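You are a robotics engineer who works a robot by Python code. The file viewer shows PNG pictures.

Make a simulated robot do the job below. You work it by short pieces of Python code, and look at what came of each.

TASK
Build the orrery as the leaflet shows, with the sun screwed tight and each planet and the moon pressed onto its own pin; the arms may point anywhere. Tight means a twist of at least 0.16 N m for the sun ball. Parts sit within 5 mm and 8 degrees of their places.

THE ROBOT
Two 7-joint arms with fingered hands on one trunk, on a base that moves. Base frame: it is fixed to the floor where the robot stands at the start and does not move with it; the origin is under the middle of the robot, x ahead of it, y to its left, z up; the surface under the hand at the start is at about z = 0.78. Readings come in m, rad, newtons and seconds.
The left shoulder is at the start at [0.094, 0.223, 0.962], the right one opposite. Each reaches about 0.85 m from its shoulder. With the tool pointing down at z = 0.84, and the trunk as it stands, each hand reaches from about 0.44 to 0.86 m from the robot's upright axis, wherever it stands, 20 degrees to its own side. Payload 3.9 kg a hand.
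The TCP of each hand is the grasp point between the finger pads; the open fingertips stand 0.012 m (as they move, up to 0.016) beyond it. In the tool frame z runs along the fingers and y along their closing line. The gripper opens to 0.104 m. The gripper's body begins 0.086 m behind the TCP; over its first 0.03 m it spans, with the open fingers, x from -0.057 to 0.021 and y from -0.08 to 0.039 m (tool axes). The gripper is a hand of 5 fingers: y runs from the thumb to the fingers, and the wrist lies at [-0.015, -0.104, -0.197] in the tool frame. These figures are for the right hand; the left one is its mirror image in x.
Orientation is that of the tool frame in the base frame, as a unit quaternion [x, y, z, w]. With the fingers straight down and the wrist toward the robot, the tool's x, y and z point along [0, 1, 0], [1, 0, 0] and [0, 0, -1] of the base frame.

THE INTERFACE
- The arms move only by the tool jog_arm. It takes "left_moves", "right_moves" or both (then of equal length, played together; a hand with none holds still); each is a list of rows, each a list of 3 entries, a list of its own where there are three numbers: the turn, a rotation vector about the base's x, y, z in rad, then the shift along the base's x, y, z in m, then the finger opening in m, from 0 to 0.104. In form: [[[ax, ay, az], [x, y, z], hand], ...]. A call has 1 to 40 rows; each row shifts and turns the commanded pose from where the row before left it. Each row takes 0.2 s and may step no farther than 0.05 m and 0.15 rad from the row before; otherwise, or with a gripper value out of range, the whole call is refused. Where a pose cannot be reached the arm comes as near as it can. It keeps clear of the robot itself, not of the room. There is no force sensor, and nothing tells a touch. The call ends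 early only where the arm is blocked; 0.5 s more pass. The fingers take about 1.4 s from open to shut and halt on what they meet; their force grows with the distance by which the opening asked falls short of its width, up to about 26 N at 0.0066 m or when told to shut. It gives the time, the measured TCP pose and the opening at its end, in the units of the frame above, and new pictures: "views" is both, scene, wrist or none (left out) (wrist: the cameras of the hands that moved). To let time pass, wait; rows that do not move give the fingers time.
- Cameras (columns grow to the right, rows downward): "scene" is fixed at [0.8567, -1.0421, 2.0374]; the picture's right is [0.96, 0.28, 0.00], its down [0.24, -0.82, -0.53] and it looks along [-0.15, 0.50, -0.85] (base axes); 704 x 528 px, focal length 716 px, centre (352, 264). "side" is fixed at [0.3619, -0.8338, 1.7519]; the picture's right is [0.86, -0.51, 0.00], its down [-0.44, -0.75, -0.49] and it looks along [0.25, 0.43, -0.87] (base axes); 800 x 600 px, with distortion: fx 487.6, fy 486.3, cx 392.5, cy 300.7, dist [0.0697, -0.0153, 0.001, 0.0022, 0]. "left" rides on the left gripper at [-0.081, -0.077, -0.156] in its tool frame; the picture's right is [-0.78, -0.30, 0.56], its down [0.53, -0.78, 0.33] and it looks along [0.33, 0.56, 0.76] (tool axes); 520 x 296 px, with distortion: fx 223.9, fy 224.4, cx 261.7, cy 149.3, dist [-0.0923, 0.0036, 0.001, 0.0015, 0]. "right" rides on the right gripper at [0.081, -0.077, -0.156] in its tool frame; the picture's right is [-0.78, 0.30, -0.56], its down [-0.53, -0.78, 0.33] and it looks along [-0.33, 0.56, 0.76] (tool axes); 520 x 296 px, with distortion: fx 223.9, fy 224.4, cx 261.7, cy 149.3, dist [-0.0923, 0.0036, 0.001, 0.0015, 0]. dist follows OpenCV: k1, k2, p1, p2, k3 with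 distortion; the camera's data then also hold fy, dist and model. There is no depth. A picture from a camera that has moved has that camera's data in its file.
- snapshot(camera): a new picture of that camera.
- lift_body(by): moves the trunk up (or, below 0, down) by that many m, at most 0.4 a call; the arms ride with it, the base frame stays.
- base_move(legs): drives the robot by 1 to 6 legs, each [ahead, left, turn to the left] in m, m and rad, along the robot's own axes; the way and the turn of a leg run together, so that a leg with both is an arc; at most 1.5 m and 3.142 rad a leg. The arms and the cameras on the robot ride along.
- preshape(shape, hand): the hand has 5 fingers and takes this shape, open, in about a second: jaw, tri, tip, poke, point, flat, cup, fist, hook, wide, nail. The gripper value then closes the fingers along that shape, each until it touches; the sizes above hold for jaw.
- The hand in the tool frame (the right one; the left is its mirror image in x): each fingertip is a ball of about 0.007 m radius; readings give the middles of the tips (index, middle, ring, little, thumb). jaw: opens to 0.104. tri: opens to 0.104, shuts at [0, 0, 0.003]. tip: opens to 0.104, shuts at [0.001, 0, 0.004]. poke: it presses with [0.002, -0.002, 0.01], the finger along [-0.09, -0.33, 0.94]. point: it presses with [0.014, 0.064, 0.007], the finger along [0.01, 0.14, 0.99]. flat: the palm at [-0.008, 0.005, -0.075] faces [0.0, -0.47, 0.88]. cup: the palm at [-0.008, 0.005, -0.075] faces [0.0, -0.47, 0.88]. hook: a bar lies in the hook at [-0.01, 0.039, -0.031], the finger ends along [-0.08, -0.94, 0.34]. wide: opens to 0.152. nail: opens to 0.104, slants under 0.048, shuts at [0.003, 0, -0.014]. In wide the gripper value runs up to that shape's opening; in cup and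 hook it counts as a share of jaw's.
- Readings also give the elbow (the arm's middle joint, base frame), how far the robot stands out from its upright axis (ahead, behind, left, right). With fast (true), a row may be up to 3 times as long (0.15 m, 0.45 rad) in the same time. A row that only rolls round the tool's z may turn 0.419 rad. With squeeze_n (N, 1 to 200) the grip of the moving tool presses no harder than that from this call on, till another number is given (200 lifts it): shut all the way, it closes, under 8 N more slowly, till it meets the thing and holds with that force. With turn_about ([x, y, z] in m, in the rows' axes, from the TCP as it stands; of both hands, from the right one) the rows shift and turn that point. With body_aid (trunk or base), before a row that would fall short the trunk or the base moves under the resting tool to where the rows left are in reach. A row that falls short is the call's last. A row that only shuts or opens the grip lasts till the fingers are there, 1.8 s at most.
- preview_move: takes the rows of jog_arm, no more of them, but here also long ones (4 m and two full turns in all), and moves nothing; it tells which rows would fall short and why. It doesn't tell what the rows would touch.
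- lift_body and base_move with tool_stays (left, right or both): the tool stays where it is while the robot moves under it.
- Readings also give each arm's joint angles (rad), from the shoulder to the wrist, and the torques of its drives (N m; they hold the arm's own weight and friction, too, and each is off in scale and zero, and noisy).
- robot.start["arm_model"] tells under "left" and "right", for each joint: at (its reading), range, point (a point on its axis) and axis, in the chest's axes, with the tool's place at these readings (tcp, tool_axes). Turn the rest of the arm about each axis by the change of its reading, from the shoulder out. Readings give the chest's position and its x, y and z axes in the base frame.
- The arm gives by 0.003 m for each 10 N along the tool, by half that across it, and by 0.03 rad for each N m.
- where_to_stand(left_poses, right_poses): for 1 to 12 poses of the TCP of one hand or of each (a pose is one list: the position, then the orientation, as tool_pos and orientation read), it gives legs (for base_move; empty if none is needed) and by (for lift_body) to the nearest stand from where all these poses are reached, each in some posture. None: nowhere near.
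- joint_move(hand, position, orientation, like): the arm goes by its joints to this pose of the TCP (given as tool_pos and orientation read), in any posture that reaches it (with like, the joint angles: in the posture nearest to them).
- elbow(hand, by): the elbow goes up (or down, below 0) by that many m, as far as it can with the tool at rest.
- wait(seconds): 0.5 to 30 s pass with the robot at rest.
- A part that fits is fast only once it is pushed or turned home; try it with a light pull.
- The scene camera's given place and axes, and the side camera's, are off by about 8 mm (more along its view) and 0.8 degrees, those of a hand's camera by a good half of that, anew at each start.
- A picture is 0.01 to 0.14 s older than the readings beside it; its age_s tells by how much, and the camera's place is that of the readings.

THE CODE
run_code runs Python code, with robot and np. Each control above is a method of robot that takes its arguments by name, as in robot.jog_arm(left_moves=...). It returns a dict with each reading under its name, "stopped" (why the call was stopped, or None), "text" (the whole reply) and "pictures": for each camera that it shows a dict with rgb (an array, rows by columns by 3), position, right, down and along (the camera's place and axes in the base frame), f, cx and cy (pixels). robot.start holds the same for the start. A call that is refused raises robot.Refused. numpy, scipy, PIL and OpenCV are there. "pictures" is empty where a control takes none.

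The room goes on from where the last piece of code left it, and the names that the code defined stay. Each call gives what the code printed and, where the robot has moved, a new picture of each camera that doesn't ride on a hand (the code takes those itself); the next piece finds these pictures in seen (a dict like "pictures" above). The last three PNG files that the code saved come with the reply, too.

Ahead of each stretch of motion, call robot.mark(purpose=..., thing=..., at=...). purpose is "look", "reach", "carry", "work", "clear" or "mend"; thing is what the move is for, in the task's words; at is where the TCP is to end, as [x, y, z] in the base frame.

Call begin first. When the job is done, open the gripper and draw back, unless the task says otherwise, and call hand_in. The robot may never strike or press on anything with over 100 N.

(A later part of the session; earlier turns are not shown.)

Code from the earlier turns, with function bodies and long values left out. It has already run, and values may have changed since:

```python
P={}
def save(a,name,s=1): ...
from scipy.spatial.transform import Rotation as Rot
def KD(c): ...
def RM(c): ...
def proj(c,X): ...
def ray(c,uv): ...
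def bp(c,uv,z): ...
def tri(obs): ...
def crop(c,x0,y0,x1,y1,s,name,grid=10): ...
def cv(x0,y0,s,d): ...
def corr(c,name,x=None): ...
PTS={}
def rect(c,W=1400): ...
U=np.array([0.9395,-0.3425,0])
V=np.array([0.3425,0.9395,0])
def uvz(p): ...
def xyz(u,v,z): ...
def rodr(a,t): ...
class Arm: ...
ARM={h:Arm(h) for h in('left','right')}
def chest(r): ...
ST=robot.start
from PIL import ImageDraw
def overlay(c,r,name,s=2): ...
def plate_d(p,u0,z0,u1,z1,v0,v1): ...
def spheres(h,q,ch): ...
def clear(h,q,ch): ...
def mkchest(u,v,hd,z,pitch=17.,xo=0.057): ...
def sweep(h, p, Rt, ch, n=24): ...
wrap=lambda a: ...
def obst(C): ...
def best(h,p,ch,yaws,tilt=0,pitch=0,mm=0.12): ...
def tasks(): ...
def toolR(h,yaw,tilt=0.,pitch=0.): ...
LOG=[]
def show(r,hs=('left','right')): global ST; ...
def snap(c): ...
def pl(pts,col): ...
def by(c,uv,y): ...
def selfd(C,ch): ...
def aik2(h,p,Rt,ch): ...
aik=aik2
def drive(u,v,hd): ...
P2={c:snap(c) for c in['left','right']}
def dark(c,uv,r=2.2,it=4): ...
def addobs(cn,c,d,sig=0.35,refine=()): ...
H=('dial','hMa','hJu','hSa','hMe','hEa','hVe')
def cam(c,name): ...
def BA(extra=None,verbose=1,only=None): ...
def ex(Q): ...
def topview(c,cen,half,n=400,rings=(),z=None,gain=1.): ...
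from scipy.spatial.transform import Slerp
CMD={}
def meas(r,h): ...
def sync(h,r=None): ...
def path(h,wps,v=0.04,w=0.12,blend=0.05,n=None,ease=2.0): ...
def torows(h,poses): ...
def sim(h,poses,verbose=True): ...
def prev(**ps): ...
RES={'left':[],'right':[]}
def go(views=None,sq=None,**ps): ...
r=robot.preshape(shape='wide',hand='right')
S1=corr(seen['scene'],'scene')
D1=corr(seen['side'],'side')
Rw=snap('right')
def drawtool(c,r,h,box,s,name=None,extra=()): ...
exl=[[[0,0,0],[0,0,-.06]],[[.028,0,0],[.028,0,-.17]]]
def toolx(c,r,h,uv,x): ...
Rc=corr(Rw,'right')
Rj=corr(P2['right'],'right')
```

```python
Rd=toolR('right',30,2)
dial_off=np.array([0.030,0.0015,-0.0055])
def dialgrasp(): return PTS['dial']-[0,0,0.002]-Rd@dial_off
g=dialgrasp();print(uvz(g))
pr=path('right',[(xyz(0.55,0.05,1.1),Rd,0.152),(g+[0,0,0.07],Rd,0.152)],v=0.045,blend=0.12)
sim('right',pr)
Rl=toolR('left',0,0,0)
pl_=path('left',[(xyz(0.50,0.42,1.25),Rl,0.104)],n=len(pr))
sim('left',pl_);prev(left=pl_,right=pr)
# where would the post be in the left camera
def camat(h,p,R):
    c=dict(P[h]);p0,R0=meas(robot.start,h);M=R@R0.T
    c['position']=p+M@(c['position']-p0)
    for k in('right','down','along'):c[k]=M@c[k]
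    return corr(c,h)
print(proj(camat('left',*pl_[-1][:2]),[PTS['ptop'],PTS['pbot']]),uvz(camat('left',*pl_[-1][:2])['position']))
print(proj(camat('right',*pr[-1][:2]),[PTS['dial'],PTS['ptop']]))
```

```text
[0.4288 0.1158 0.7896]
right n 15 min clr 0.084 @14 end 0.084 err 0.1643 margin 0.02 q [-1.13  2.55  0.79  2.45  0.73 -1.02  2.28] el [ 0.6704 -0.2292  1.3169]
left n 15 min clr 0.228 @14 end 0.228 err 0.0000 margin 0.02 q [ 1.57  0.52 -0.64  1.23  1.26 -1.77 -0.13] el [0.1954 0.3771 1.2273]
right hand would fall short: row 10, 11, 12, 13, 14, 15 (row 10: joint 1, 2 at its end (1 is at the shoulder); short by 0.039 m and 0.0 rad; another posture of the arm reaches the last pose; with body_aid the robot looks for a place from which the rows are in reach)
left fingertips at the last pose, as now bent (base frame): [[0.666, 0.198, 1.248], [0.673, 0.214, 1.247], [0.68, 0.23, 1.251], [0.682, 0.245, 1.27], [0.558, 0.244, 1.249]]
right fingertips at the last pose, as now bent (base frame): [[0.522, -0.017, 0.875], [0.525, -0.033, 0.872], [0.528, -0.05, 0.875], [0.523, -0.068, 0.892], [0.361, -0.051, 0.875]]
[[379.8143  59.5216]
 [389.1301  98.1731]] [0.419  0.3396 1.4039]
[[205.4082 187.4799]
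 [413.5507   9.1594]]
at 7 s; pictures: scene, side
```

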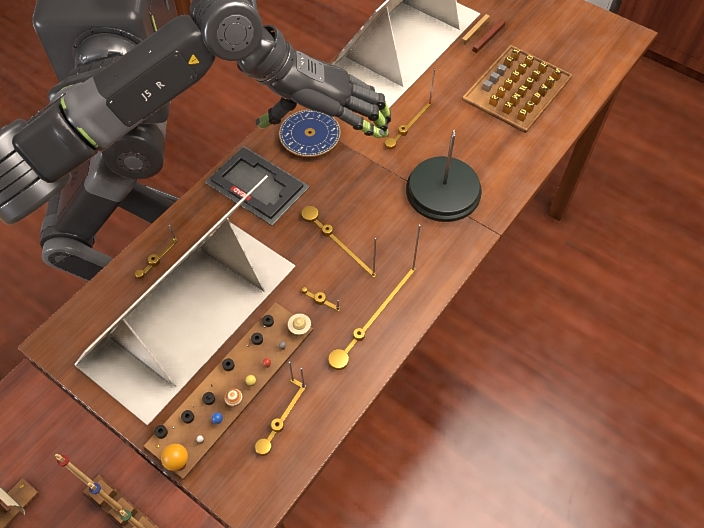

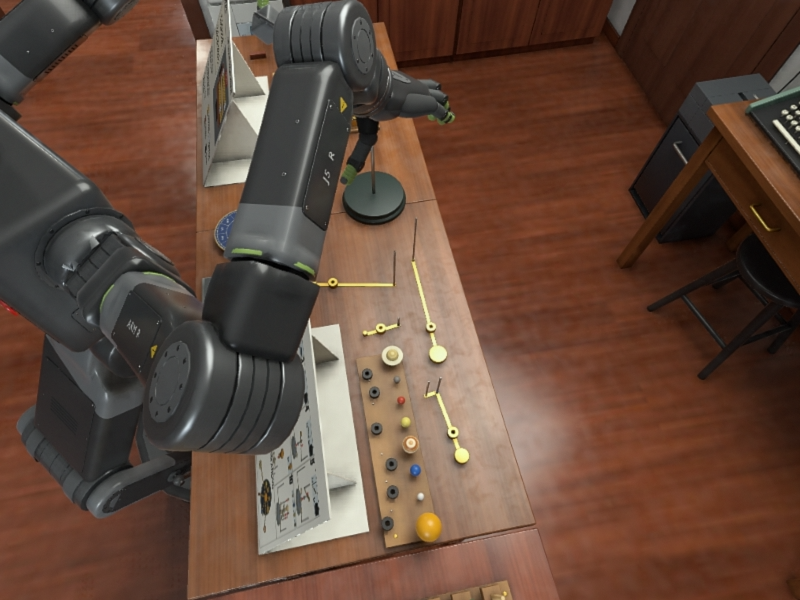

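```python
CH=chest(ST)
def fam(h,p,R,q3s=(-1.6,-2.0,-2.35),ch=None):
    o=aik(h,p,R,ch or chest(ST));out=[]
    if o is None: return ['unreach']
    for q3 in q3s:
        for sg in(-1,1):
            m=(o['Q'][:,1]<1.57)&(np.abs(o['Q'][:,2]-q3)<0.1)&(o['Q'][:,5]*sg>0)&(o['sd']>0)
            if m.any():
                i=np.where(m)[0][np.argmin(np.abs(o['Q'][m,2]-q3))];out.append('%s c%d'%(' '.join('%5.2f'%x for x in o['Q'][i]),o['cl'][i]*1000))
    return out
def pf(n,p,yaw,ti,q3s=(-1.9,-2.35)): print('%-5s %4d %2d |'%(n,yaw,ti),' | '.join(fam('right',p,toolR('right',yaw,ti),q3s)))
for y in(0,30,60,90):pf('dial',g,y,2)
for y in(-60,-30,0,30,60,90):pf('ptop',PTS['ptop']+[0,0,.02],y,24);pf('pbot',PTS['pbot']+[0,0,.03],y,24)
for k in('s1','s3','s6'):
    for y in(-120,-90,45,60,90,120):pf(k,PTS[k],y,24)
for k,y in(('hSa',0),('hSa',30),('hJu',79),('hJu',-101),('hJu',-60),('hMa',0),('hEa',7),('hEa',40),('hMe',-82),('hMe',98),('hMe',-50)):pf(k,PTS[k],y,24)
for k in('bSa','bVe','bMo','bSu'):
    for y in(-90,60,90,120):pf(k,PTS[k],y,0)
```

```text
dial     0  2 |  1.08  0.02 -1.89  1.78  0.64 -1.92  2.58 c2 |  1.08  0.02 -1.89  1.78 -2.50  1.92 -0.56 c2 |  1.55 -0.26 -2.34  1.78  1.13 -1.47  2.95 c108 |  1.55 -0.26 -2.34  1.78 -2.01  1.47 -0.19 c108
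dial    30  2 |  1.03  0.19 -1.87  1.95  0.33 -1.73  2.08 c-35 |  1.03  0.19 -1.87  1.95 -2.81  1.73 -1.07 c-35 |  1.52 -0.11 -2.35  1.95  0.72 -1.41  2.61 c106 |  1.52 -0.11 -2.35  1.95 -2.42  1.41 -0.53 c106
dial    60  2 |  1.08  0.36 -1.91  2.04  0.24 -1.34  1.65 c-29 |  1.52  0.08 -2.37  2.04  0.37 -1.17  2.20 c76 |  1.52  0.08 -2.37  2.04 -2.77  1.17 -0.94 c76
dial    90  2 |  1.15  0.48 -1.92  2.01  0.38 -0.89  1.12 c-25 |  1.15  0.48 -1.92  2.01 -2.76  0.89 -2.02 c-25 |  1.53  0.25 -2.36  2.01  0.22 -0.75  1.73 c49
ptop   -60 24 |  1.69  0.06 -1.94  1.04  1.24 -1.76  2.84 c131 |  1.69  0.06 -1.94  1.04 -1.90  1.76 -0.30 c131 |  1.86 -0.04 -2.31  1.04  1.61 -1.55  2.87 c144 |  1.86 -0.04 -2.31  1.04 -1.53  1.55 -0.27 c144
pbot   -60 24 |  1.34 -0.03 -1.90  0.77  0.99 -1.60  2.84 c61 |  1.34 -0.03 -1.90  0.77 -2.15  1.60 -0.30 c61 |  1.50 -0.13 -2.37  0.77  1.47 -1.41  2.91 c103 |  1.50 -0.13 -2.37  0.77 -1.68  1.41 -0.23 c103
ptop   -30 24 |  1.74  0.30 -1.94  1.43  1.04 -1.51  2.59 c134 |  1.74  0.30 -1.94  1.43 -2.10  1.51 -0.56 c134 |  1.97  0.16 -2.32  1.43  1.33 -1.25  2.70 c174 |  1.97  0.16 -2.32  1.43 -1.82  1.25 -0.45 c174
pbot   -30 24 |  1.37  0.24 -1.88  1.23  0.73 -1.40  2.64 c47 |  1.37  0.24 -1.88  1.23 -2.41  1.40 -0.51 c47 |  1.61  0.09 -2.36  1.23  1.10 -1.16  2.83 c108 |  1.61  0.09 -2.36  1.23 -2.04  1.16 -0.31 c108
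ptop     0 24 |  1.75  0.51 -1.95  1.61  0.91 -1.14  2.20 c134 |  1.75  0.51 -1.95  1.61 -2.23  1.14 -0.95 c134 |  2.02  0.35 -2.37  1.61  1.09 -0.88  2.39 c174 |  2.02  0.35 -2.37  1.61 -2.05  0.88 -0.75 c174
pbot     0 24 |  1.35  0.46 -1.86  1.42  0.57 -1.05  2.27 c55 |  1.35  0.46 -1.86  1.42 -2.57  1.05 -0.87 c55 |  1.65  0.29 -2.38  1.42  0.76 -0.83  2.61 c112 |  1.65  0.29 -2.38  1.42 -2.39  0.83 -0.53 c112
ptop    30 24 |  1.74  0.65 -1.94  1.56  1.12 -0.72  1.52 c129 |  1.74  0.65 -1.94  1.56 -2.03  0.72 -1.62 c129 |  2.01  0.49 -2.40  1.56  1.22 -0.44  1.74 c168 |  2.01  0.49 -2.40  1.56 -1.92  0.44 -1.40 c168
pbot    30 24 |  1.40  0.56 -1.93  1.36  0.76 -0.54  1.70 c68 |  1.40  0.56 -1.93  1.36 -2.38  0.54 -1.44 c68 |  1.64  0.42 -2.38  1.36  0.65 -0.36  2.18 c108 |  1.64  0.42 -2.38  1.36 -2.49  0.36 -0.96 c108
ptop    60 24 |  1.66  0.63 -1.86  1.28  1.94 -0.64  0.28 c117 |  1.66  0.63 -1.86  1.28 -1.20  0.64 -2.86 c117 |  1.91  0.51 -2.33  1.28  2.55 -0.43 -0.03 c153 |  1.96  0.47 -2.44  1.28 -0.38  0.40  2.96 c160
pbot    60 24 |  1.41  0.52 -1.95  1.06  2.17 -0.40 -0.05 c68 |  1.55  0.44 -2.29  1.06  2.80 -0.30 -0.43 c92 |  1.59  0.40 -2.40  1.06 -0.08  0.29  2.53 c99
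ptop    90 24 |  1.61  0.42 -1.84  0.76  2.50 -1.09 -0.64 c108 |  1.61  0.42 -1.84  0.76 -0.64  1.09  2.50 c108 |  1.78  0.32 -2.40  0.76 -0.05  1.02  2.28 c137
pbot    90 24 |  1.30  0.16 -1.93  0.21  2.72 -1.14 -1.01 c30 |  1.30  0.16 -1.93  0.21 -0.42  1.14  2.13 c30 |  1.34  0.13 -2.35  0.21  0.02  1.13  2.08 c34
s1    -120 24 |  1.06  1.14 -1.80  2.00  1.16 -1.79 -2.33 c5 |  1.06  1.14 -1.80  2.00 -1.99  1.79  0.81 c5 |  1.53  1.01 -2.40  2.00  1.32 -1.54 -2.24 c5 |  1.53  1.01 -2.40  2.00 -1.82  1.54  0.90 c5
s1     -90 24 |  1.33  1.13 -2.27  2.20  0.81 -1.70 -2.50 c-34 |  1.33  1.13 -2.27  2.20 -2.33  1.70  0.64 c-34
s1      45 24 | 
s1      60 24 | 
s1      90 24 | 
s1     120 24 |  1.16  1.41 -1.89  1.49  2.36 -1.17 -1.61 c54 |  1.16  1.41 -1.89  1.49 -0.78  1.17  1.53 c54 |  1.51  1.38 -2.31  1.49  2.46 -1.13 -1.67 c54 |  1.51  1.38 -2.31  1.49 -0.68  1.13  1.47 c54
s3    -120 24 |  1.01  1.45 -1.89  2.08  0.99 -1.62 -2.49 c-6 |  1.01  1.45 -1.89  2.08 -2.15  1.62  0.66 c-6 |  1.52  1.40 -2.45  2.08  1.04 -1.55 -2.44 c0 |  1.52  1.40 -2.45  2.08 -2.11  1.55  0.71 c0
s3     -90 24 | 
s3      45 24 | 
s3      60 24 | 
s3      90 24 | 
s3     120 24 | 
s6    -120 24 | 
s6     -90 24 | 
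s6      45 24 | 
s6      60 24 | 
s6      90 24 |  0.51  1.53 -2.00  0.77  0.11  1.49  0.84 c35
s6     120 24 | 
hSa      0 24 | 
hSa     30 24 |  1.48  1.41 -2.31  1.56  0.15  0.11  1.93 c67
hJu     79 24 |  1.14  1.16 -1.85  1.82  1.95 -0.35 -0.38 c34 |  1.14  1.16 -1.85  1.82 -1.20  0.35  2.76 c34 |  1.46  1.09 -2.28  1.82  2.42 -0.20 -0.74 c34 |  1.46  1.09 -2.28  1.82 -0.73  0.20  2.40 c34
hJu   -101 24 |  1.20  0.42 -1.86  1.64  1.29 -1.91 -2.32 c14 |  1.20  0.42 -1.86  1.64 -1.86  1.91  0.82 c14 |  1.53  0.23 -2.35  1.64  1.64 -1.52 -2.28 c73 |  1.53  0.23 -2.35  1.64 -1.50  1.52  0.86 c73
hJu    -60 24 |  1.14  0.54 -1.94  1.97  0.75 -1.95 -2.77 c-26 |  1.14  0.54 -1.94  1.97 -2.39  1.95  0.37 c-26 |  1.45  0.36 -2.33  1.97  1.02 -1.67 -2.54 c19 |  1.45  0.36 -2.33  1.97 -2.12  1.67  0.60 c19
hMa      0 24 |  1.24  0.03 -1.92  1.27  0.52 -1.26  2.51 c29 |  1.24  0.03 -1.92  1.27 -2.62  1.26 -0.63 c29 |  1.49 -0.13 -2.34  1.27  0.83 -1.06  2.78 c43 |  1.49 -0.13 -2.34  1.27 -2.31  1.06 -0.36 c43
hEa      7 24 | 
hEa     40 24 | 
hMe    -82 24 |  1.17  0.94 -1.93  1.97  0.82 -1.80 -2.75 c1 |  1.17  0.94 -1.93  1.97 -2.32  1.80  0.40 c1 |  1.49  0.80 -2.37  1.97  1.00 -1.58 -2.58 c0 |  1.49  0.80 -2.37  1.97 -2.14  1.58  0.56 c0
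hMe     98 24 |  1.14  1.27 -1.82  1.40  2.50 -0.95 -1.32 c64 |  1.14  1.27 -1.82  1.40 -0.64  0.95  1.82 c64 |  1.49  1.21 -2.32  1.40  2.75 -0.88 -1.47 c89 |  1.49  1.21 -2.32  1.40 -0.39  0.88  1.67 c89
hMe    -50 24 |  1.41  1.01 -2.38  2.15  0.43 -1.55 -2.96 c-29 |  1.41  1.01 -2.38  2.15 -2.71  1.55  0.18 c-29
bSa    -90  0 |  1.30  1.19 -1.90  1.86 -1.94  1.68 -0.07 c58 |  1.63  1.10 -2.34  1.86 -1.82  1.52 -0.02 c66
bSa     60  0 | 
bSa     90  0 | 
bSa    120  0 |  1.74  1.51 -2.43  1.60  2.41 -0.87 -1.86 c74 |  1.74  1.51 -2.43  1.60 -0.74  0.87  1.29 c74
bVe    -90  0 | 
bVe     60  0 | 
bVe     90  0 | 
bVe    120  0 | 
bMo    -90  0 | 
bMo     60  0 | 
bMo     90  0 | 
bMo    120  0 | 
bSu    -90  0 | 
bSu     60  0 | 
bSu     90  0 | 
bSu    120  0 |
at 7 s; pictures: none, as the robot has not moved
```

```python
def bestf(h,p,ch,yaws,ti,f,mm=0.08):
    b=(-1,None,None)
    for y in yaws:
        o=aik(h,p,toolR(h,y,ti),ch)
        if o is None or o['d']>0.615: continue
        ok=(o['m']>mm)&f(o['Q'])
        if ok.any():
            i=np.argmax(np.where(ok,o['cl'],-9))
            if o['cl'][i]>b[0]: b=(o['cl'][i],y,o['Q'][i])
    return b
FA=lambda Q:(Q[:,1]<1.45)&(Q[:,2]<-1.0)
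FB=lambda Q:(Q[:,1]>1.7)
FC=lambda Q:(Q[:,1]<1.45)&(Q[:,2]>1.0)
Y=range(30,151,15)
T=[(k,PTS[k],Y,24) for k in('s1','s2','s3')]+[(k,PTS[k],Y,0) for k in('s4','s6','bMo','bSu','bSa')]+[('hSa',PTS['hSa'],[-20,0,20,40],24),('hJu',PTS['hJu'],[60,79,100],24),('hMa',PTS['hMa'],[-20,0,20],24),('hEa',PTS['hEa'],[-10,7,25,45],10),('hMe',PTS['hMe'],[60,80,100],0),('plo',PTS['pbot']+[0,0,.02],[0,30,60],24),('phi',PTS['ptop']+[0,0,.04],[0,30,60],24),('dial',g,[0,30,60],2)]
print(' '*22,' '.join('%4s'%t[0] for t in T))
for fn,f in(('A',FA),('B',FB),('C',FC)):
  for (u,v,hd) in[(0.2075,-0.104,40.5),(0.21,-0.2,40),(0.21,-0.1,25),(0.21,-0.2,25),(0.23,-0.1,10),(0.23,-0.2,10),(0.21,-0.1,55)]:
    ch=mkchest(u,v,hd,1.2145,0.9,-.025)
    res=[bestf('right',p,ch,y,ti,f) for k,p,y,ti in T]
    print(fn,'%.2f %.2f %4d'%(u,v,hd),'    ',' '.join('%4d'%(x[0]*1000) if x[0]>-1 else '   -' for x in res))
```

```text
s1   s2   s3   s4   s6  bMo  bSu  bSa  hSa  hJu  hMa  hEa  hMe  plo  phi dial
A 0.21 -0.10   40        54   77    -    -    -    -    -   84   76   54   57    -   62  116  186  139
A 0.21 -0.20   40        64   77   93    -    -    -    -   97   96   54   57    -   69   73  184   99
A 0.21 -0.10   25        55   70   60   39   21   50   42   89   67   54   57   29   58   89  208   96
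A 0.21 -0.20   25        64   77   80   52   36   63   82   93   77   54    -   43   69    -  166   55
A 0.23 -0.10   10        52   56   51   37   24   17   44   81   48   45    -   26   48   44  183   48
A 0.23 -0.20   10        58   62   60   51   52   53   86   84   59   29    -   40   59    -    -   25
A 0.21 -0.10   55         -    -    -    -    -    -   80    -    -   54   57    -    -  111  162  127
B 0.21 -0.10   40        70   78   89   68   43   74   72   97    -    -    -   90   35    -    -    -
B 0.21 -0.20   40        38   61   70   68   52   98  119   64    -    -    -  101    -    -    -    -
B 0.21 -0.10   25         -    0    0   33   24   21   56    -    -    -    -    -    -    -    -    -
B 0.21 -0.20   25         -    -  -24   33   52   55   97    -    -    -    -    -    -    -    -    -
B 0.23 -0.10   10         -    -    -  -38  -10    -   26    -    -    -    -    -    -    -    -    -
B 0.23 -0.20   10         -    -    -    -   -2    -   40    -    -    -    -    -    -    -    -    -
B 0.21 -0.10   55        70   88  112   68   30   37   83   97  130    -    -  111   69    -  171    -
C 0.21 -0.10   40        70   88  104   68   48   85   86   97   97   54    -  101   69  128    -    -
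C 0.21 -0.20   40        70   88  104   68   52   99  119   97   90    -    -  112   61    -    -    -
C 0.21 -0.10   25        70   85   87   68   41   62   59   97   78    -    -   79   54    -    -    -
C 0.21 -0.20   25        62   73   82   68   48   93  109   83   58    -    -   84    -    -    -    -
C 0.23 -0.10   10        56   61   61   63   36   39   44   79   53    -    -   57    -    -    -    -
C 0.23 -0.20   10         -   52   57   63   41   71   86    -   42    -    -   63    -    -    -    -
C 0.21 -0.10   55        70   88  112   68    7   35   12   97  127   54    -  113   69  143  189    -
at 7 s; pictures: none, as the robot has not moved
```

```python
print(' '*24,' '.join('%4s'%t[0] for t in T))
for lim in(-2.45,-2.1):
 FA=lambda Q:(Q[:,1]<1.4)&(Q[:,2]<-1.0)&(Q[:,2]>lim)
 for zc in(1.2145,1.27):
  for (u,v,hd) in[(0.26,-0.08,25),(0.26,-0.14,25),(0.27,-0.08,15),(0.27,-0.14,15),(0.29,-0.05,5),(0.29,-0.12,5)]:
    ch=mkchest(u,v,hd,zc,0.9,-.025)
    res=[bestf('right',p,ch,y,ti,FA) for k,p,y,ti in T]
    print(lim,'%.2f %.2f %.2f %3d'%(zc,u,v,hd),' '.join('%4d'%(x[0]*1000) if x[0]>-1 else '   -' for x in res))
```

```text
s1   s2   s3   s4   s6  bMo  bSu  bSa  hSa  hJu  hMa  hEa  hMe  plo  phi dial
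-2.45 1.21 0.26 -0.08  25   63   72   70    -    -   58   66   90   81   54   57    -   67  108  192   95
-2.45 1.21 0.26 -0.14  25   66   80   86    -    -   60    -   95   95   54    3    -   69   86  189   59
-2.45 1.21 0.27 -0.08  15   64   71   69   44   25   54   61   90   78   54    2   35   67   99  207    -
-2.45 1.21 0.27 -0.14  15   64   77   83   46   34   59   73   94   81   54    -   37   69   60  187    0
-2.45 1.21 0.29 -0.05   5   54   66   58   37   17   37   35   84   66   54  -10   26   59   91  207    -
-2.45 1.21 0.29 -0.12   5   64   73   72   49   40   56   65   90   70   54    -   38   69   29  179    -
-2.45 1.27 0.26 -0.08  25   69   84   91   58    -   81   88   97   98   54   57   63   69  113  224   59
-2.45 1.27 0.26 -0.14  25   70   88  103   63    -   84  100   97  109   54    -   67   69   87  214   60
-2.45 1.27 0.27 -0.08  15   64   77   86   57   34   67   58   97   84   54   14   53   69   94  223   52
-2.45 1.27 0.27 -0.14  15   70   84   89   60   46   77   94   97   94   54    -   57   69   51  201    9
-2.45 1.27 0.29 -0.05   5   64   74   74   54   30   20   40   90   71   54   10   41   63   85  221    -
-2.45 1.27 0.29 -0.12   5   64   77   77   57   39   69   78   92   81   54    -   47   69    -  185    -
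-2.1 1.21 0.26 -0.08  25   54   62   58    -    -   49    -   77   56   54   41    -   46   66  157  -26
-2.1 1.21 0.26 -0.14  25   54   66   60    -    -   50    -   83   68   54    3    -   64   58  155  -14
-2.1 1.21 0.27 -0.08  15   46   50   46   24   11   38   48   69   43   48    2   15   37   64  172    -
-2.1 1.21 0.27 -0.14  15   54   61   48   35   30   41   65   79   59   51    -   16   54   38  165  -33
-2.1 1.21 0.29 -0.05   5   39   40   25   18   10   25   30   60   33   44  -10    9   29   52  182    -
-2.1 1.21 0.29 -0.12   5   44   53   38   18   33   31   61   71   35   33    -    9   45   29  161    -
-2.1 1.27 0.26 -0.08  25   63   72   70   57    -   69   77   89   80   54   43   48   65   81  193  -32
-2.1 1.27 0.26 -0.14  25   64   79   84   57    -   74   86   94   82   54    -   58   69   63  190   15
-2.1 1.27 0.27 -0.08  15   54   62   58   47   28   56   52   84   56   54   14   37   57   59  190  -14
-2.1 1.27 0.27 -0.14  15   64   72   70   48   43   62   79   90   68   54    -   38   59   34  177   -4
-2.1 1.27 0.29 -0.05   5   47   51   47   31   20   13   36   73   45   45   10   21   37   54  192    -
-2.1 1.27 0.29 -0.12   5   54   61   49   41   38   51   65   82   56   39    -   30   50    -  173    -
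at 7 s; pictures: none, as the robot has not moved
```

```python
robot.mark(purpose='reach',thing='spacer',at=PTS['s1'].tolist())
r=robot.preshape(shape='tip',hand='right');show(r);print(r['right_fingertips'])
Rt=snap('right');S1=corr(snap('scene'),'scene');D1=corr(snap('side'),'side')
exl=[[[0,0,0],[.13*np.tan(np.radians(24)),0,-.13]]]
drawtool(S1,ST,'right',(230,20,410,160),6,'a.png',exl);drawtool(D1,ST,'right',(320,50,470,200),6,'b.png',exl);drawtool(corr(Rt,'right'),ST,'right',(150,40,520,296),3,'c.png',exl)
```

```text
clock 7.7 stopped None
left uvz [0.6238 0.1761 1.3126] w 0.1035 q [ 1.85 -0.09 -0.88  1.16  0.87 -2.    0.95] el [0.3389 0.2399 1.3123] clr 0.247
right uvz [ 0.7188 -0.1672  1.286 ] w 0.0909 q [ 0.3   2.08  0.29  1.92  1.98 -1.31  0.46] el [ 0.5253 -0.4998  1.3734] clr 0.208
[[0.0, 0.0592, 0.0019], [-0.0093, -0.0023, -0.044], [-0.0249, -0.0061, -0.0491], [-0.0375, -0.0075, -0.0556], [0.0001, -0.0601, 0.0008]]
at 8 s; pictures: scene, side, a.png, b.png, c.png
```

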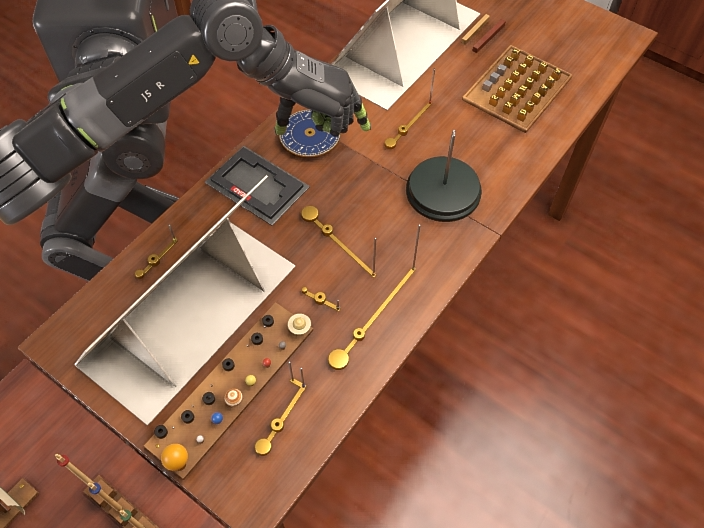

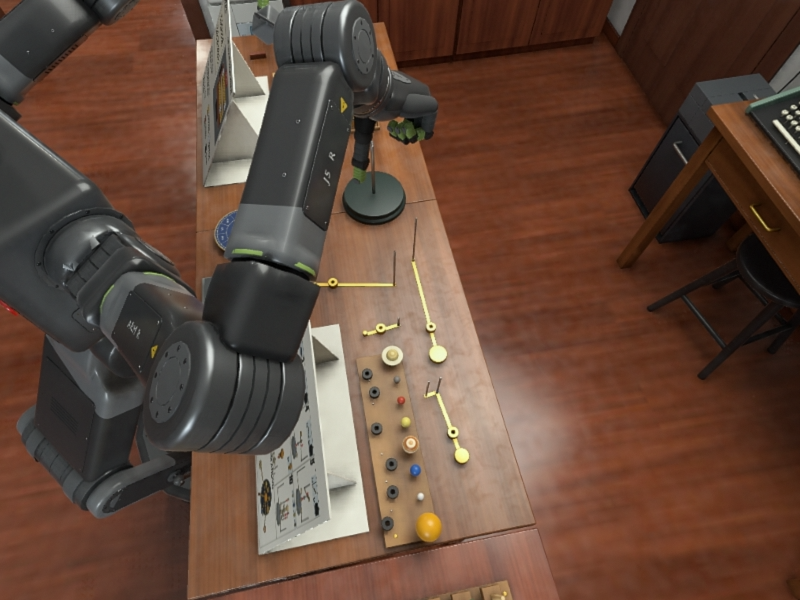

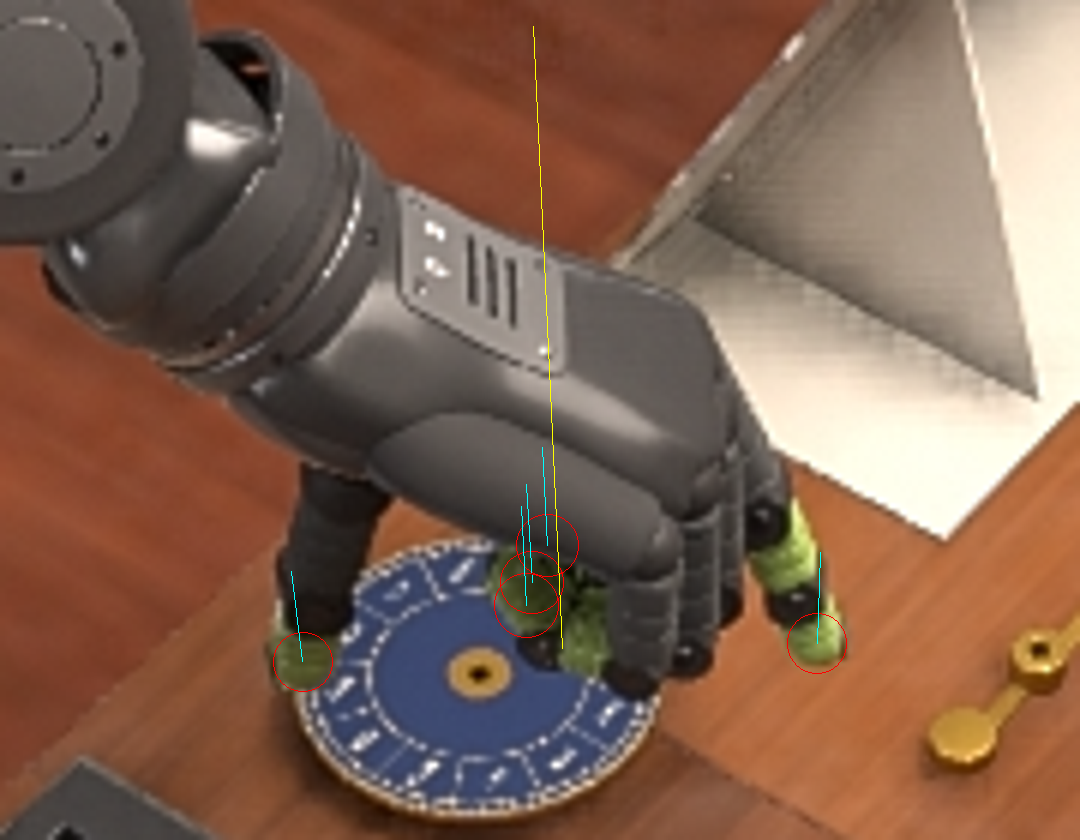

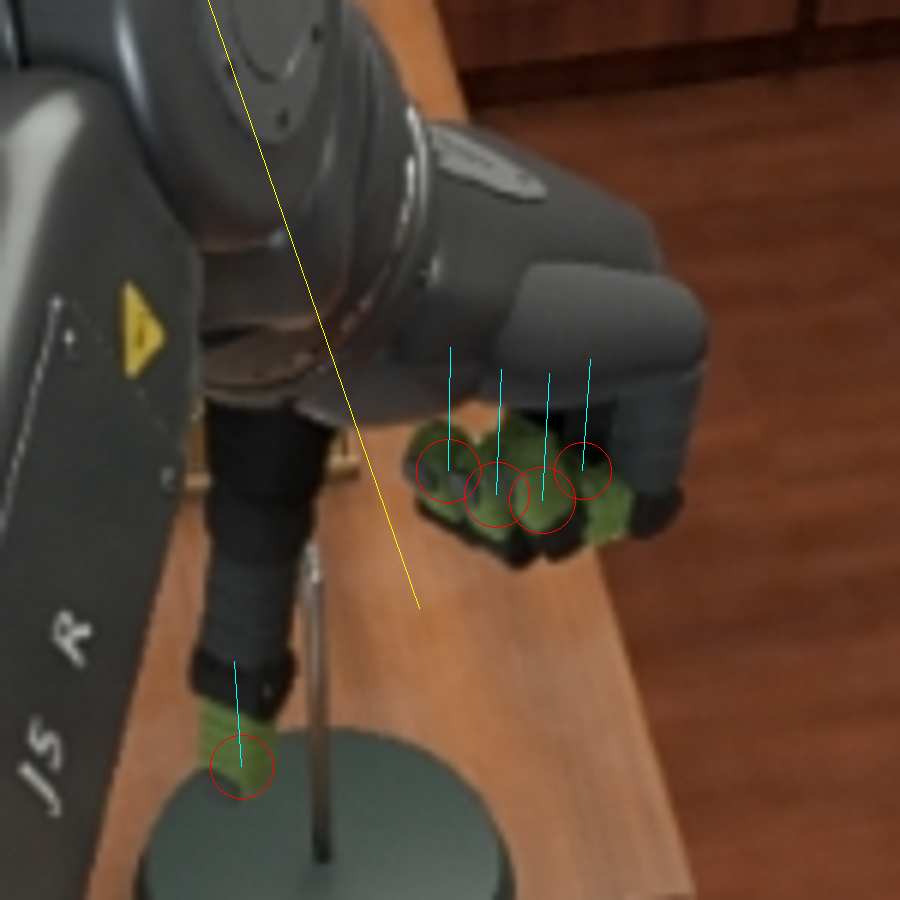

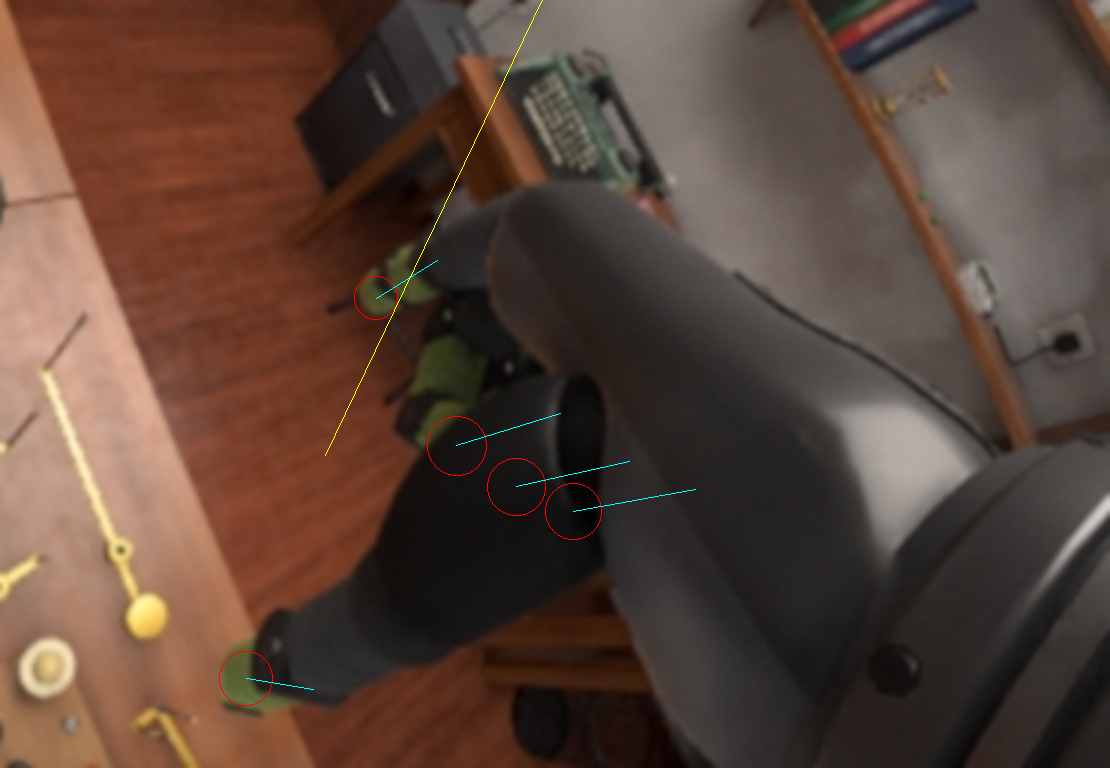

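```python
PC=PTS['pbot'].copy()
def pol(r_,a,z): return np.r_[(PC+r_*(np.cos(np.radians(a))*U+np.sin(np.radians(a))*V))[:2],z]
T=[(k,PTS[k],[120,135,150],20) for k in('s1','s2','s3')]+[(k,PTS[k],range(90,151,15),10) for k in('s4','s5','s6')]+[(k,PTS[k],range(60,151,15),0) for k in('bMo','bSu','bSa')]+[('hSa',PTS['hSa'],[145,160,180],20),('hJu',PTS['hJu'],[65,79,100],20),('hMa',PTS['hMa'],[-20,0,20],20),('hEa',PTS['hEa'],[7,25,40],10),('hEa2',PTS['hEa'],[150,165],10),('hVe',PTS['hVe'],[-20,0,20],5),('hMe',PTS['hMe'],[70,98,120],0),('plo',PTS['pbot']+[0,0,.02],[30],20),('plo6',PTS['pbot']+[0,0,.08],[65],20),('phi',PTS['ptop']+[0,0,.04],[30],20),('Jup',pol(.142,-20,1.02),[0,30,60],0),('Mar',pol(.115,120,1.02),[30,60],0)]
TLf=[('dial',PTS['dial'],[-30,0,30],2),('plo',PTS['pbot']+[0,0,.02],[-30,0,30],2),('hold',PTS['pbot']-U*.05,range(-90,61,30),0)]
print(' '*18,' '.join('%4s'%t[0] for t in T))
FA=lambda Q:(Q[:,1]<1.48)&(Q[:,2]<-1.0)&(Q[:,2]>-2.3)
FL=lambda Q:(Q[:,1]<1.48)&(Q[:,2]<-0.5)&(Q[:,2]>-1.8)
for (u,v,hd) in[(0.25,-0.05,25),(0.25,-0.08,25),(0.25,-0.11,25),(0.26,-0.05,20),(0.26,-0.08,20),(0.26,-0.11,20),(0.25,-0.08,30),(0.25,-0.11,30),(0.23,-0.08,25),(0.27,-0.05,15)]:
    ch=mkchest(u,v,hd,1.27,0.5,-.025)
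    res=[bestf('right',p,ch,y,ti,FA) for k,p,y,ti in T];rl=[bestf('left',p,ch,y,ti,FL) for k,p,y,ti in TLf]
    print('%.2f %.2f %3d    '%(u,v,hd),' '.join('%4d'%(x[0]*1000) if x[0]>-1 else '   -' for x in res),'|',' '.join('%4d'%(x[0]*1000) if x[0]>-1 else '   -' for x in rl))
```

```text
s1   s2   s3   s4   s5   s6  bMo  bSu  bSa  hSa  hJu  hMa  hEa hEa2  hVe  hMe  plo plo6  phi  Jup  Mar
0.25 -0.05  25       53   76   75   64   49   38   45   45   90    -   45   48   47    -   22   87  104  144  213  199  150 |  115   75  124
0.25 -0.08  25       53   77   77   64   52   40   70   61   90    -   45   48   48    -   22   88  100  141  208  199  150 |  115   84  119
0.25 -0.11  25       53   77   87   65   54   45   75   89   97    -   45   48   49    -    9   97   87  126  210  189  150 |  119   93  128
0.26 -0.05  20       53   76   76   64   47   37   41   42   90    -   45   48   40    -   22   78  100  142  209  201  150 |   74   59  109
0.26 -0.08  20       53   77   78   65   47   37   69   59   90    -   45   48   42    -   22   89   88  129  211  198  150 |  115   68  102
0.26 -0.11  20       53   77   80   66   47   41   74   83   91    -   45    -   50    -    9   90   81  117  209  186  150 |  115   79  112
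0.25 -0.08  30       53   77   89   71   55   45   81   92   97    -   45   48   58    -   15   99  110  146  203  197  150 |  119   96  143
0.25 -0.11  30       53   77   90   71   55   45   81   95   97    -   45   48   59    -    9   99  105  138  206  197  150 |  119  104  140
0.23 -0.08  25       53   77   69   64   47   37   39   49   90    -   45   48   42    -   22   79   90  129  207  195  150 |  119   87  123
0.27 -0.05  15       53   68   68   59   47   37   35   40   89    -   45   48   41    -   22   79   89  130  211  201  150 |   74   41   70
at 8 s; pictures: none, as the robot has not moved
```

```python
robot.mark(purpose='reach',thing='dial',at=PTS['dial'].tolist())
r=robot.lift_body(by=0.055);show(r)
r=robot.base_move(legs=drive(0.25,-0.085,28));show(r);print(r['robot x, y, heading'],r['chest position'],r['chest axes'],uvz(np.r_[r['robot x, y, heading'][:2],0]),r['trunk travel left (down, up)'])
r=robot.preshape(shape='wide',hand='left');show(r);print(r['left_fingertips'])
P3={c:snap(c) for c in['left','right']}
save(P3['left']['rgb'],'l.png',2.5);save(P3['right']['rgb'],'r.png',2.5)
sync('left');sync('right')
```

```text
clock 9.8 stopped None
left uvz [0.6256 0.1759 1.3663] w 0.1035 q [ 1.82 -0.11 -0.84  1.14  0.82 -2.01  0.92] el [0.3371 0.2343 1.3619] clr 0.290
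right uvz [ 0.7201 -0.1671  1.341 ] w 0.0918 q [ 0.24  2.05  0.35  1.92  1.95 -1.34  0.48] el [ 0.5322 -0.4984  1.4285] clr 0.252
clock 11.7 stopped None
left uvz [0.7201 0.0954 1.3668] w 0.1035 q [ 1.82 -0.11 -0.84  1.14  0.82 -2.01  0.92] el [0.4524 0.215  1.3646] clr 0.270
right uvz [ 0.7375 -0.2572  1.3392] w 0.0918 q [ 0.24  2.05  0.35  1.92  1.95 -1.34  0.48] el [ 0.4786 -0.5412  1.4275] clr 0.259
[0.2056, -0.1668, 0.137] [0.1771, -0.1718, 1.2709] [[0.9908, 0.1352, -0.002], [-0.1352, 0.9908, 0.0026], [0.0023, -0.0023, 1.0]] [ 0.2503 -0.0863  0.    ] [-0.385, 0.007]
clock 12.7 stopped None
left uvz [0.7184 0.0947 1.3679] w 0.1501 q [ 1.82 -0.11 -0.84  1.14  0.82 -2.01  0.92] el [0.4526 0.2168 1.3642] clr 0.270
right uvz [ 0.7364 -0.2573  1.3413] w 0.0918 q [ 0.24  2.05  0.35  1.92  1.95 -1.34  0.48] el [ 0.4786 -0.5412  1.4275] clr 0.260
[[-0.0066, 0.0823, -0.0127], [0.0111, 0.0811, -0.011], [0.0279, 0.0807, -0.0141], [0.0451, 0.0774, -0.0354], [0.0018, -0.0827, -0.0146]]
at 13 s; pictures: scene, side, l.png, r.png
```

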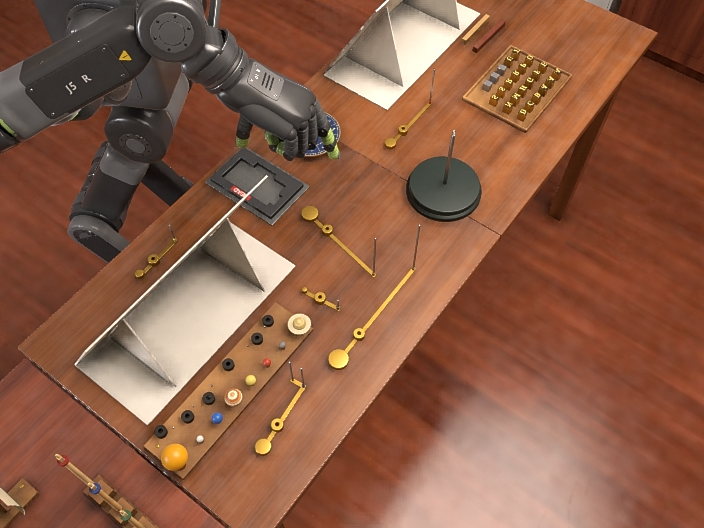

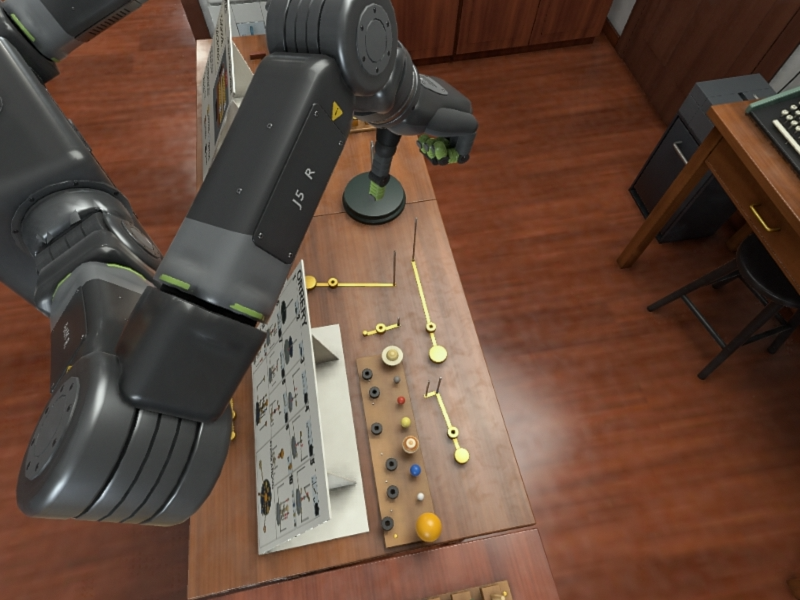

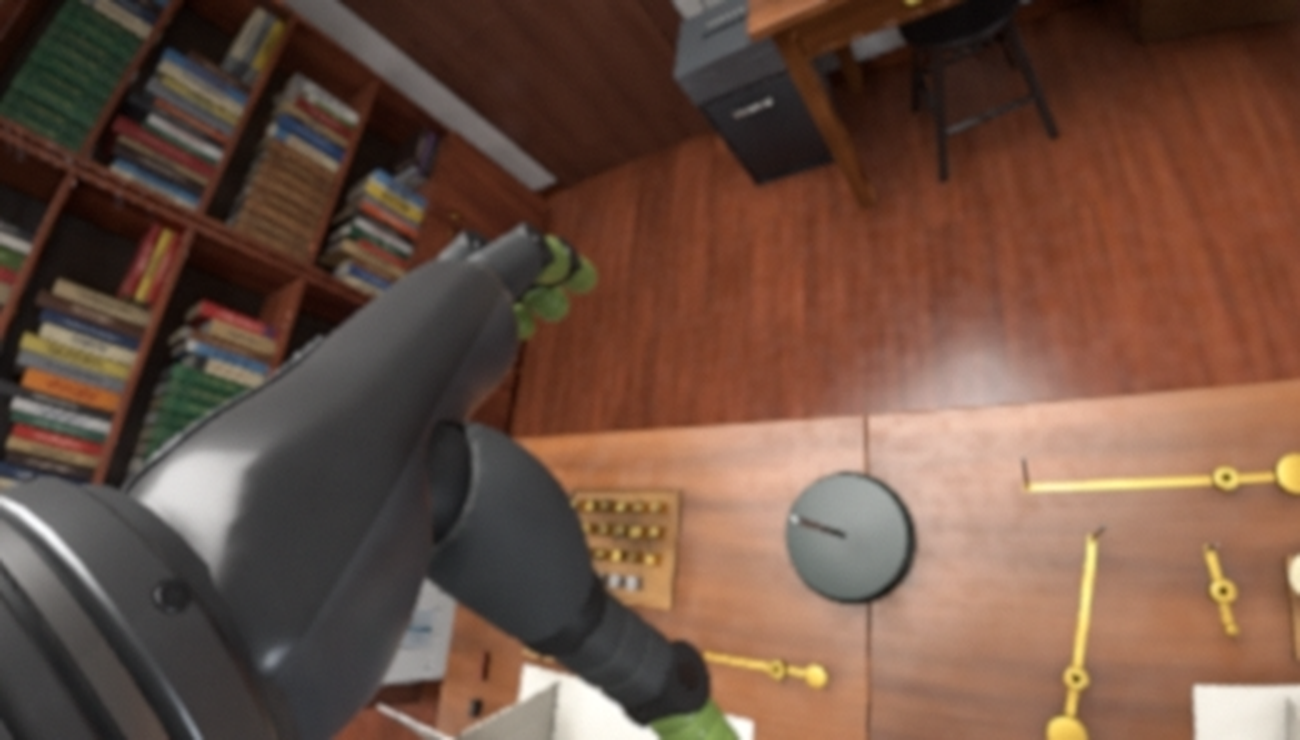

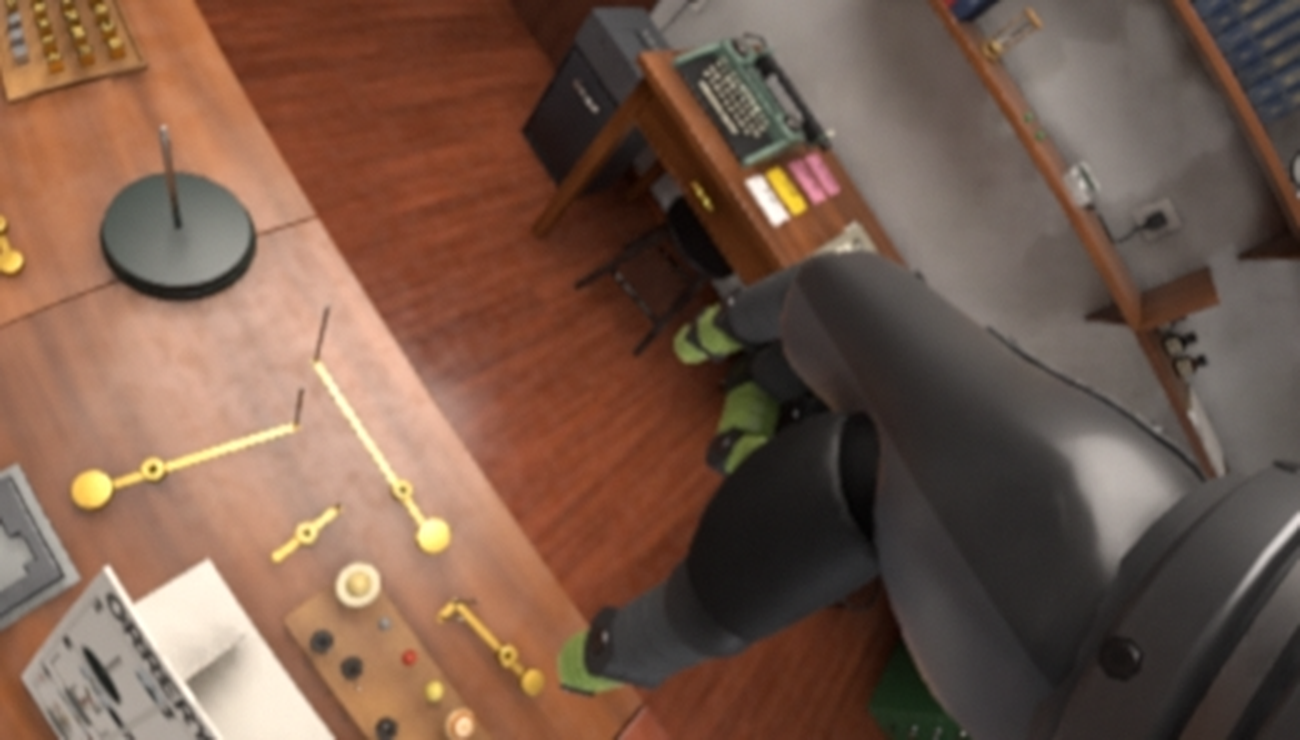

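```python
addobs('left',P3['left'],cv(0,0,2.5,dict(hMa=(777,669),ptop=(795,520),hJu=(1076,678),fJu=(1094,536),fSa=(1028,487),hSa=(1226,478),hMe=(1223,591))),0.4,H)
addobs('right',P3['right'],cv(0,0,2.5,dict(ptop=(164,128),hJu=(153,469),fJu=(296,428),fSa=(317,364),hSa=(402,490),hMe=(307,533),bSa=(358,584),bMe=(384,624),bMa=(408,657),bVe=(434,690),hEa=(507,656),s1=(321,641),s2=(351,667))),0.4,H)
BA(ex,1,['dial','ptop','pbot','s1','hSa'])
Rd=toolR('left',12,2)
dial_off=np.array([-0.030,0.0015,-0.0055])
g=dialgrasp();print(uvz(g))
pl_=path('left',[(xyz(0.50,0.16,1.1),Rd,0.152),(g+[0,0,0.06],Rd,0.152)],v=0.045,blend=0.15)
q,o=sim('left',pl_);print(o.round(3).T);prev(left=pl_)
gp=PTS['ptop']+[0,0,.03]-Rd@dial_off
p2=path('left',[(xyz(0.50,0.16,1.1),Rd,0.152),(g,Rd,0.152),(g+[0,0,.2],None,None),(gp,None,None),(gp-[0,0,.18],None,None)],v=0.045,blend=0.01);q,o=sim('left',p2);print(o.round(3).T);prev(left=p2)
```

```text
cost 64.64761619484224 385
scene [-0.0046  0.0008  0.0017 -0.0041 -0.0057 -0.0114]
side [ 0.001  -0.0034  0.0025  0.0033  0.0088  0.0012]
left [ 0.0006  0.0013 -0.0003 -0.0058  0.0008  0.006 ]
right [0.0033 0.001  0.0021 0.0042 0.0008 0.0048]
left [ 0.0001 -0.     -0.0003 -0.0002  0.0009  0.    ]
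right [-0.     -0.0003 -0.      0.0007 -0.0002  0.0009]
left [-0.      0.0005 -0.0001 -0.0011  0.0009  0.001 ]
right [ 0.0003  0.0002 -0.0001 -0.0006  0.0007 -0.0004]
left [ 0.0001 -0.0005  0.0002  0.0011 -0.0012 -0.0013]
right [-0.0003  0.0003  0.0006 -0.0007 -0.0004  0.0004]
left [-0.0001  0.0001  0.0002 -0.0005 -0.0004  0.001 ]
right [ 0.0002 -0.0002 -0.0004  0.0012  0.0001 -0.0002]
dial [0.4152 0.1428 0.7982] [0.1 0.1 0.3 0.1 0.3 0.3]
ptop [0.7459 0.1958 0.9763] [0.5 0.  0.6 0.3 0.9 0.7 0.5 0.4 0.3]
pbot [0.7461 0.1956 0.8116] [0.6 0.8 0.7 0.5 0.7 0.4 0.6]
s1 [ 0.6502 -0.2808  0.8001] [0.1 0.4 0.4 0.1]
hSa [ 0.8064 -0.1954  0.7937] [0.2 0.1 0.4 0.  0.2 0.  0.1]
[0.4075 0.1716 0.7897]
left n 15 min clr 0.087 @14 end 0.087 err 0.0165 margin 0.02 q [ 0.58  1.03 -1.53  2.37 -0.01 -1.15  1.35] el [0.1169 0.4021 1.1153]
[[0.262 0.239 0.215 0.192 0.172 0.16  0.157 0.157 0.126 0.102 0.089 0.088 0.088 0.088 0.087]
 [0.    0.    0.    0.    0.    0.    0.    0.    0.    0.012 0.017 0.012 0.    0.    0.   ]
 [0.02  0.037 0.046 0.051 0.069 0.104 0.16  0.101 0.024 0.024 0.024 0.024 0.026 0.097 0.141]]
left hand would fall short: row 10, 11, 12, 13 (row 10: joint 4 at its end (1 is at the shoulder); short by 0.027 m and 0.0 rad; another posture of the arm reaches the last pose; with body_aid the robot looks for a place from which the rows are in reach)
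left fingertips at the last pose, as now bent (base frame): [[0.522, 0.007, 0.865], [0.525, 0.024, 0.863], [0.529, 0.041, 0.866], [0.525, 0.06, 0.888], [0.358, 0.037, 0.865]]
left n 32 min clr -0.007 @31 end -0.007 err 0.0787 margin 0.02 q [ 1.06  0.31 -1.54  1.14  0.69 -0.75  0.88] el [0.3606 0.3166 1.1158]
[[ 0.262  0.239  0.215  0.191  0.172  0.16   0.16   0.154  0.125  0.102  0.09   0.089  0.091  0.089  0.089  0.087  0.087  0.076  0.065  0.056  0.067
   0.078  0.086  0.104  0.099  0.096  0.097  0.081  0.052  0.025  0.001 -0.007]
 [ 0.     0.     0.     0.     0.     0.     0.     0.     0.016  0.024  0.024  0.016  0.     0.     0.     0.     0.     0.034  0.062  0.079  0.047
   0.     0.     0.     0.     0.     0.     0.     0.     0.     0.     0.   ]
 [ 0.02   0.038  0.047  0.052  0.071  0.106  0.159  0.077  0.077  0.077  0.077  0.077  0.077  0.159  0.26   0.261  0.128  0.128  0.128  0.128  0.128
   0.087  0.237  0.396  0.565  0.748  0.888  0.828  0.809  0.78   0.739  0.714]]
left hand would fall short: row 10, 11, 12, 17, 18, 19, 20 (row 10: joint 4 at its end (1 is at the shoulder); short by 0.034 m and 0.0 rad; another posture of the arm reaches the last pose; with body_aid the robot looks for a place from which the rows are in reach)
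left fingertips at the last pose, as now bent (base frame): [[0.85, -0.056, 0.835], [0.854, -0.039, 0.833], [0.857, -0.022, 0.836], [0.854, -0.003, 0.858], [0.687, -0.026, 0.835]]
at 16 s; pictures: scene, side
```

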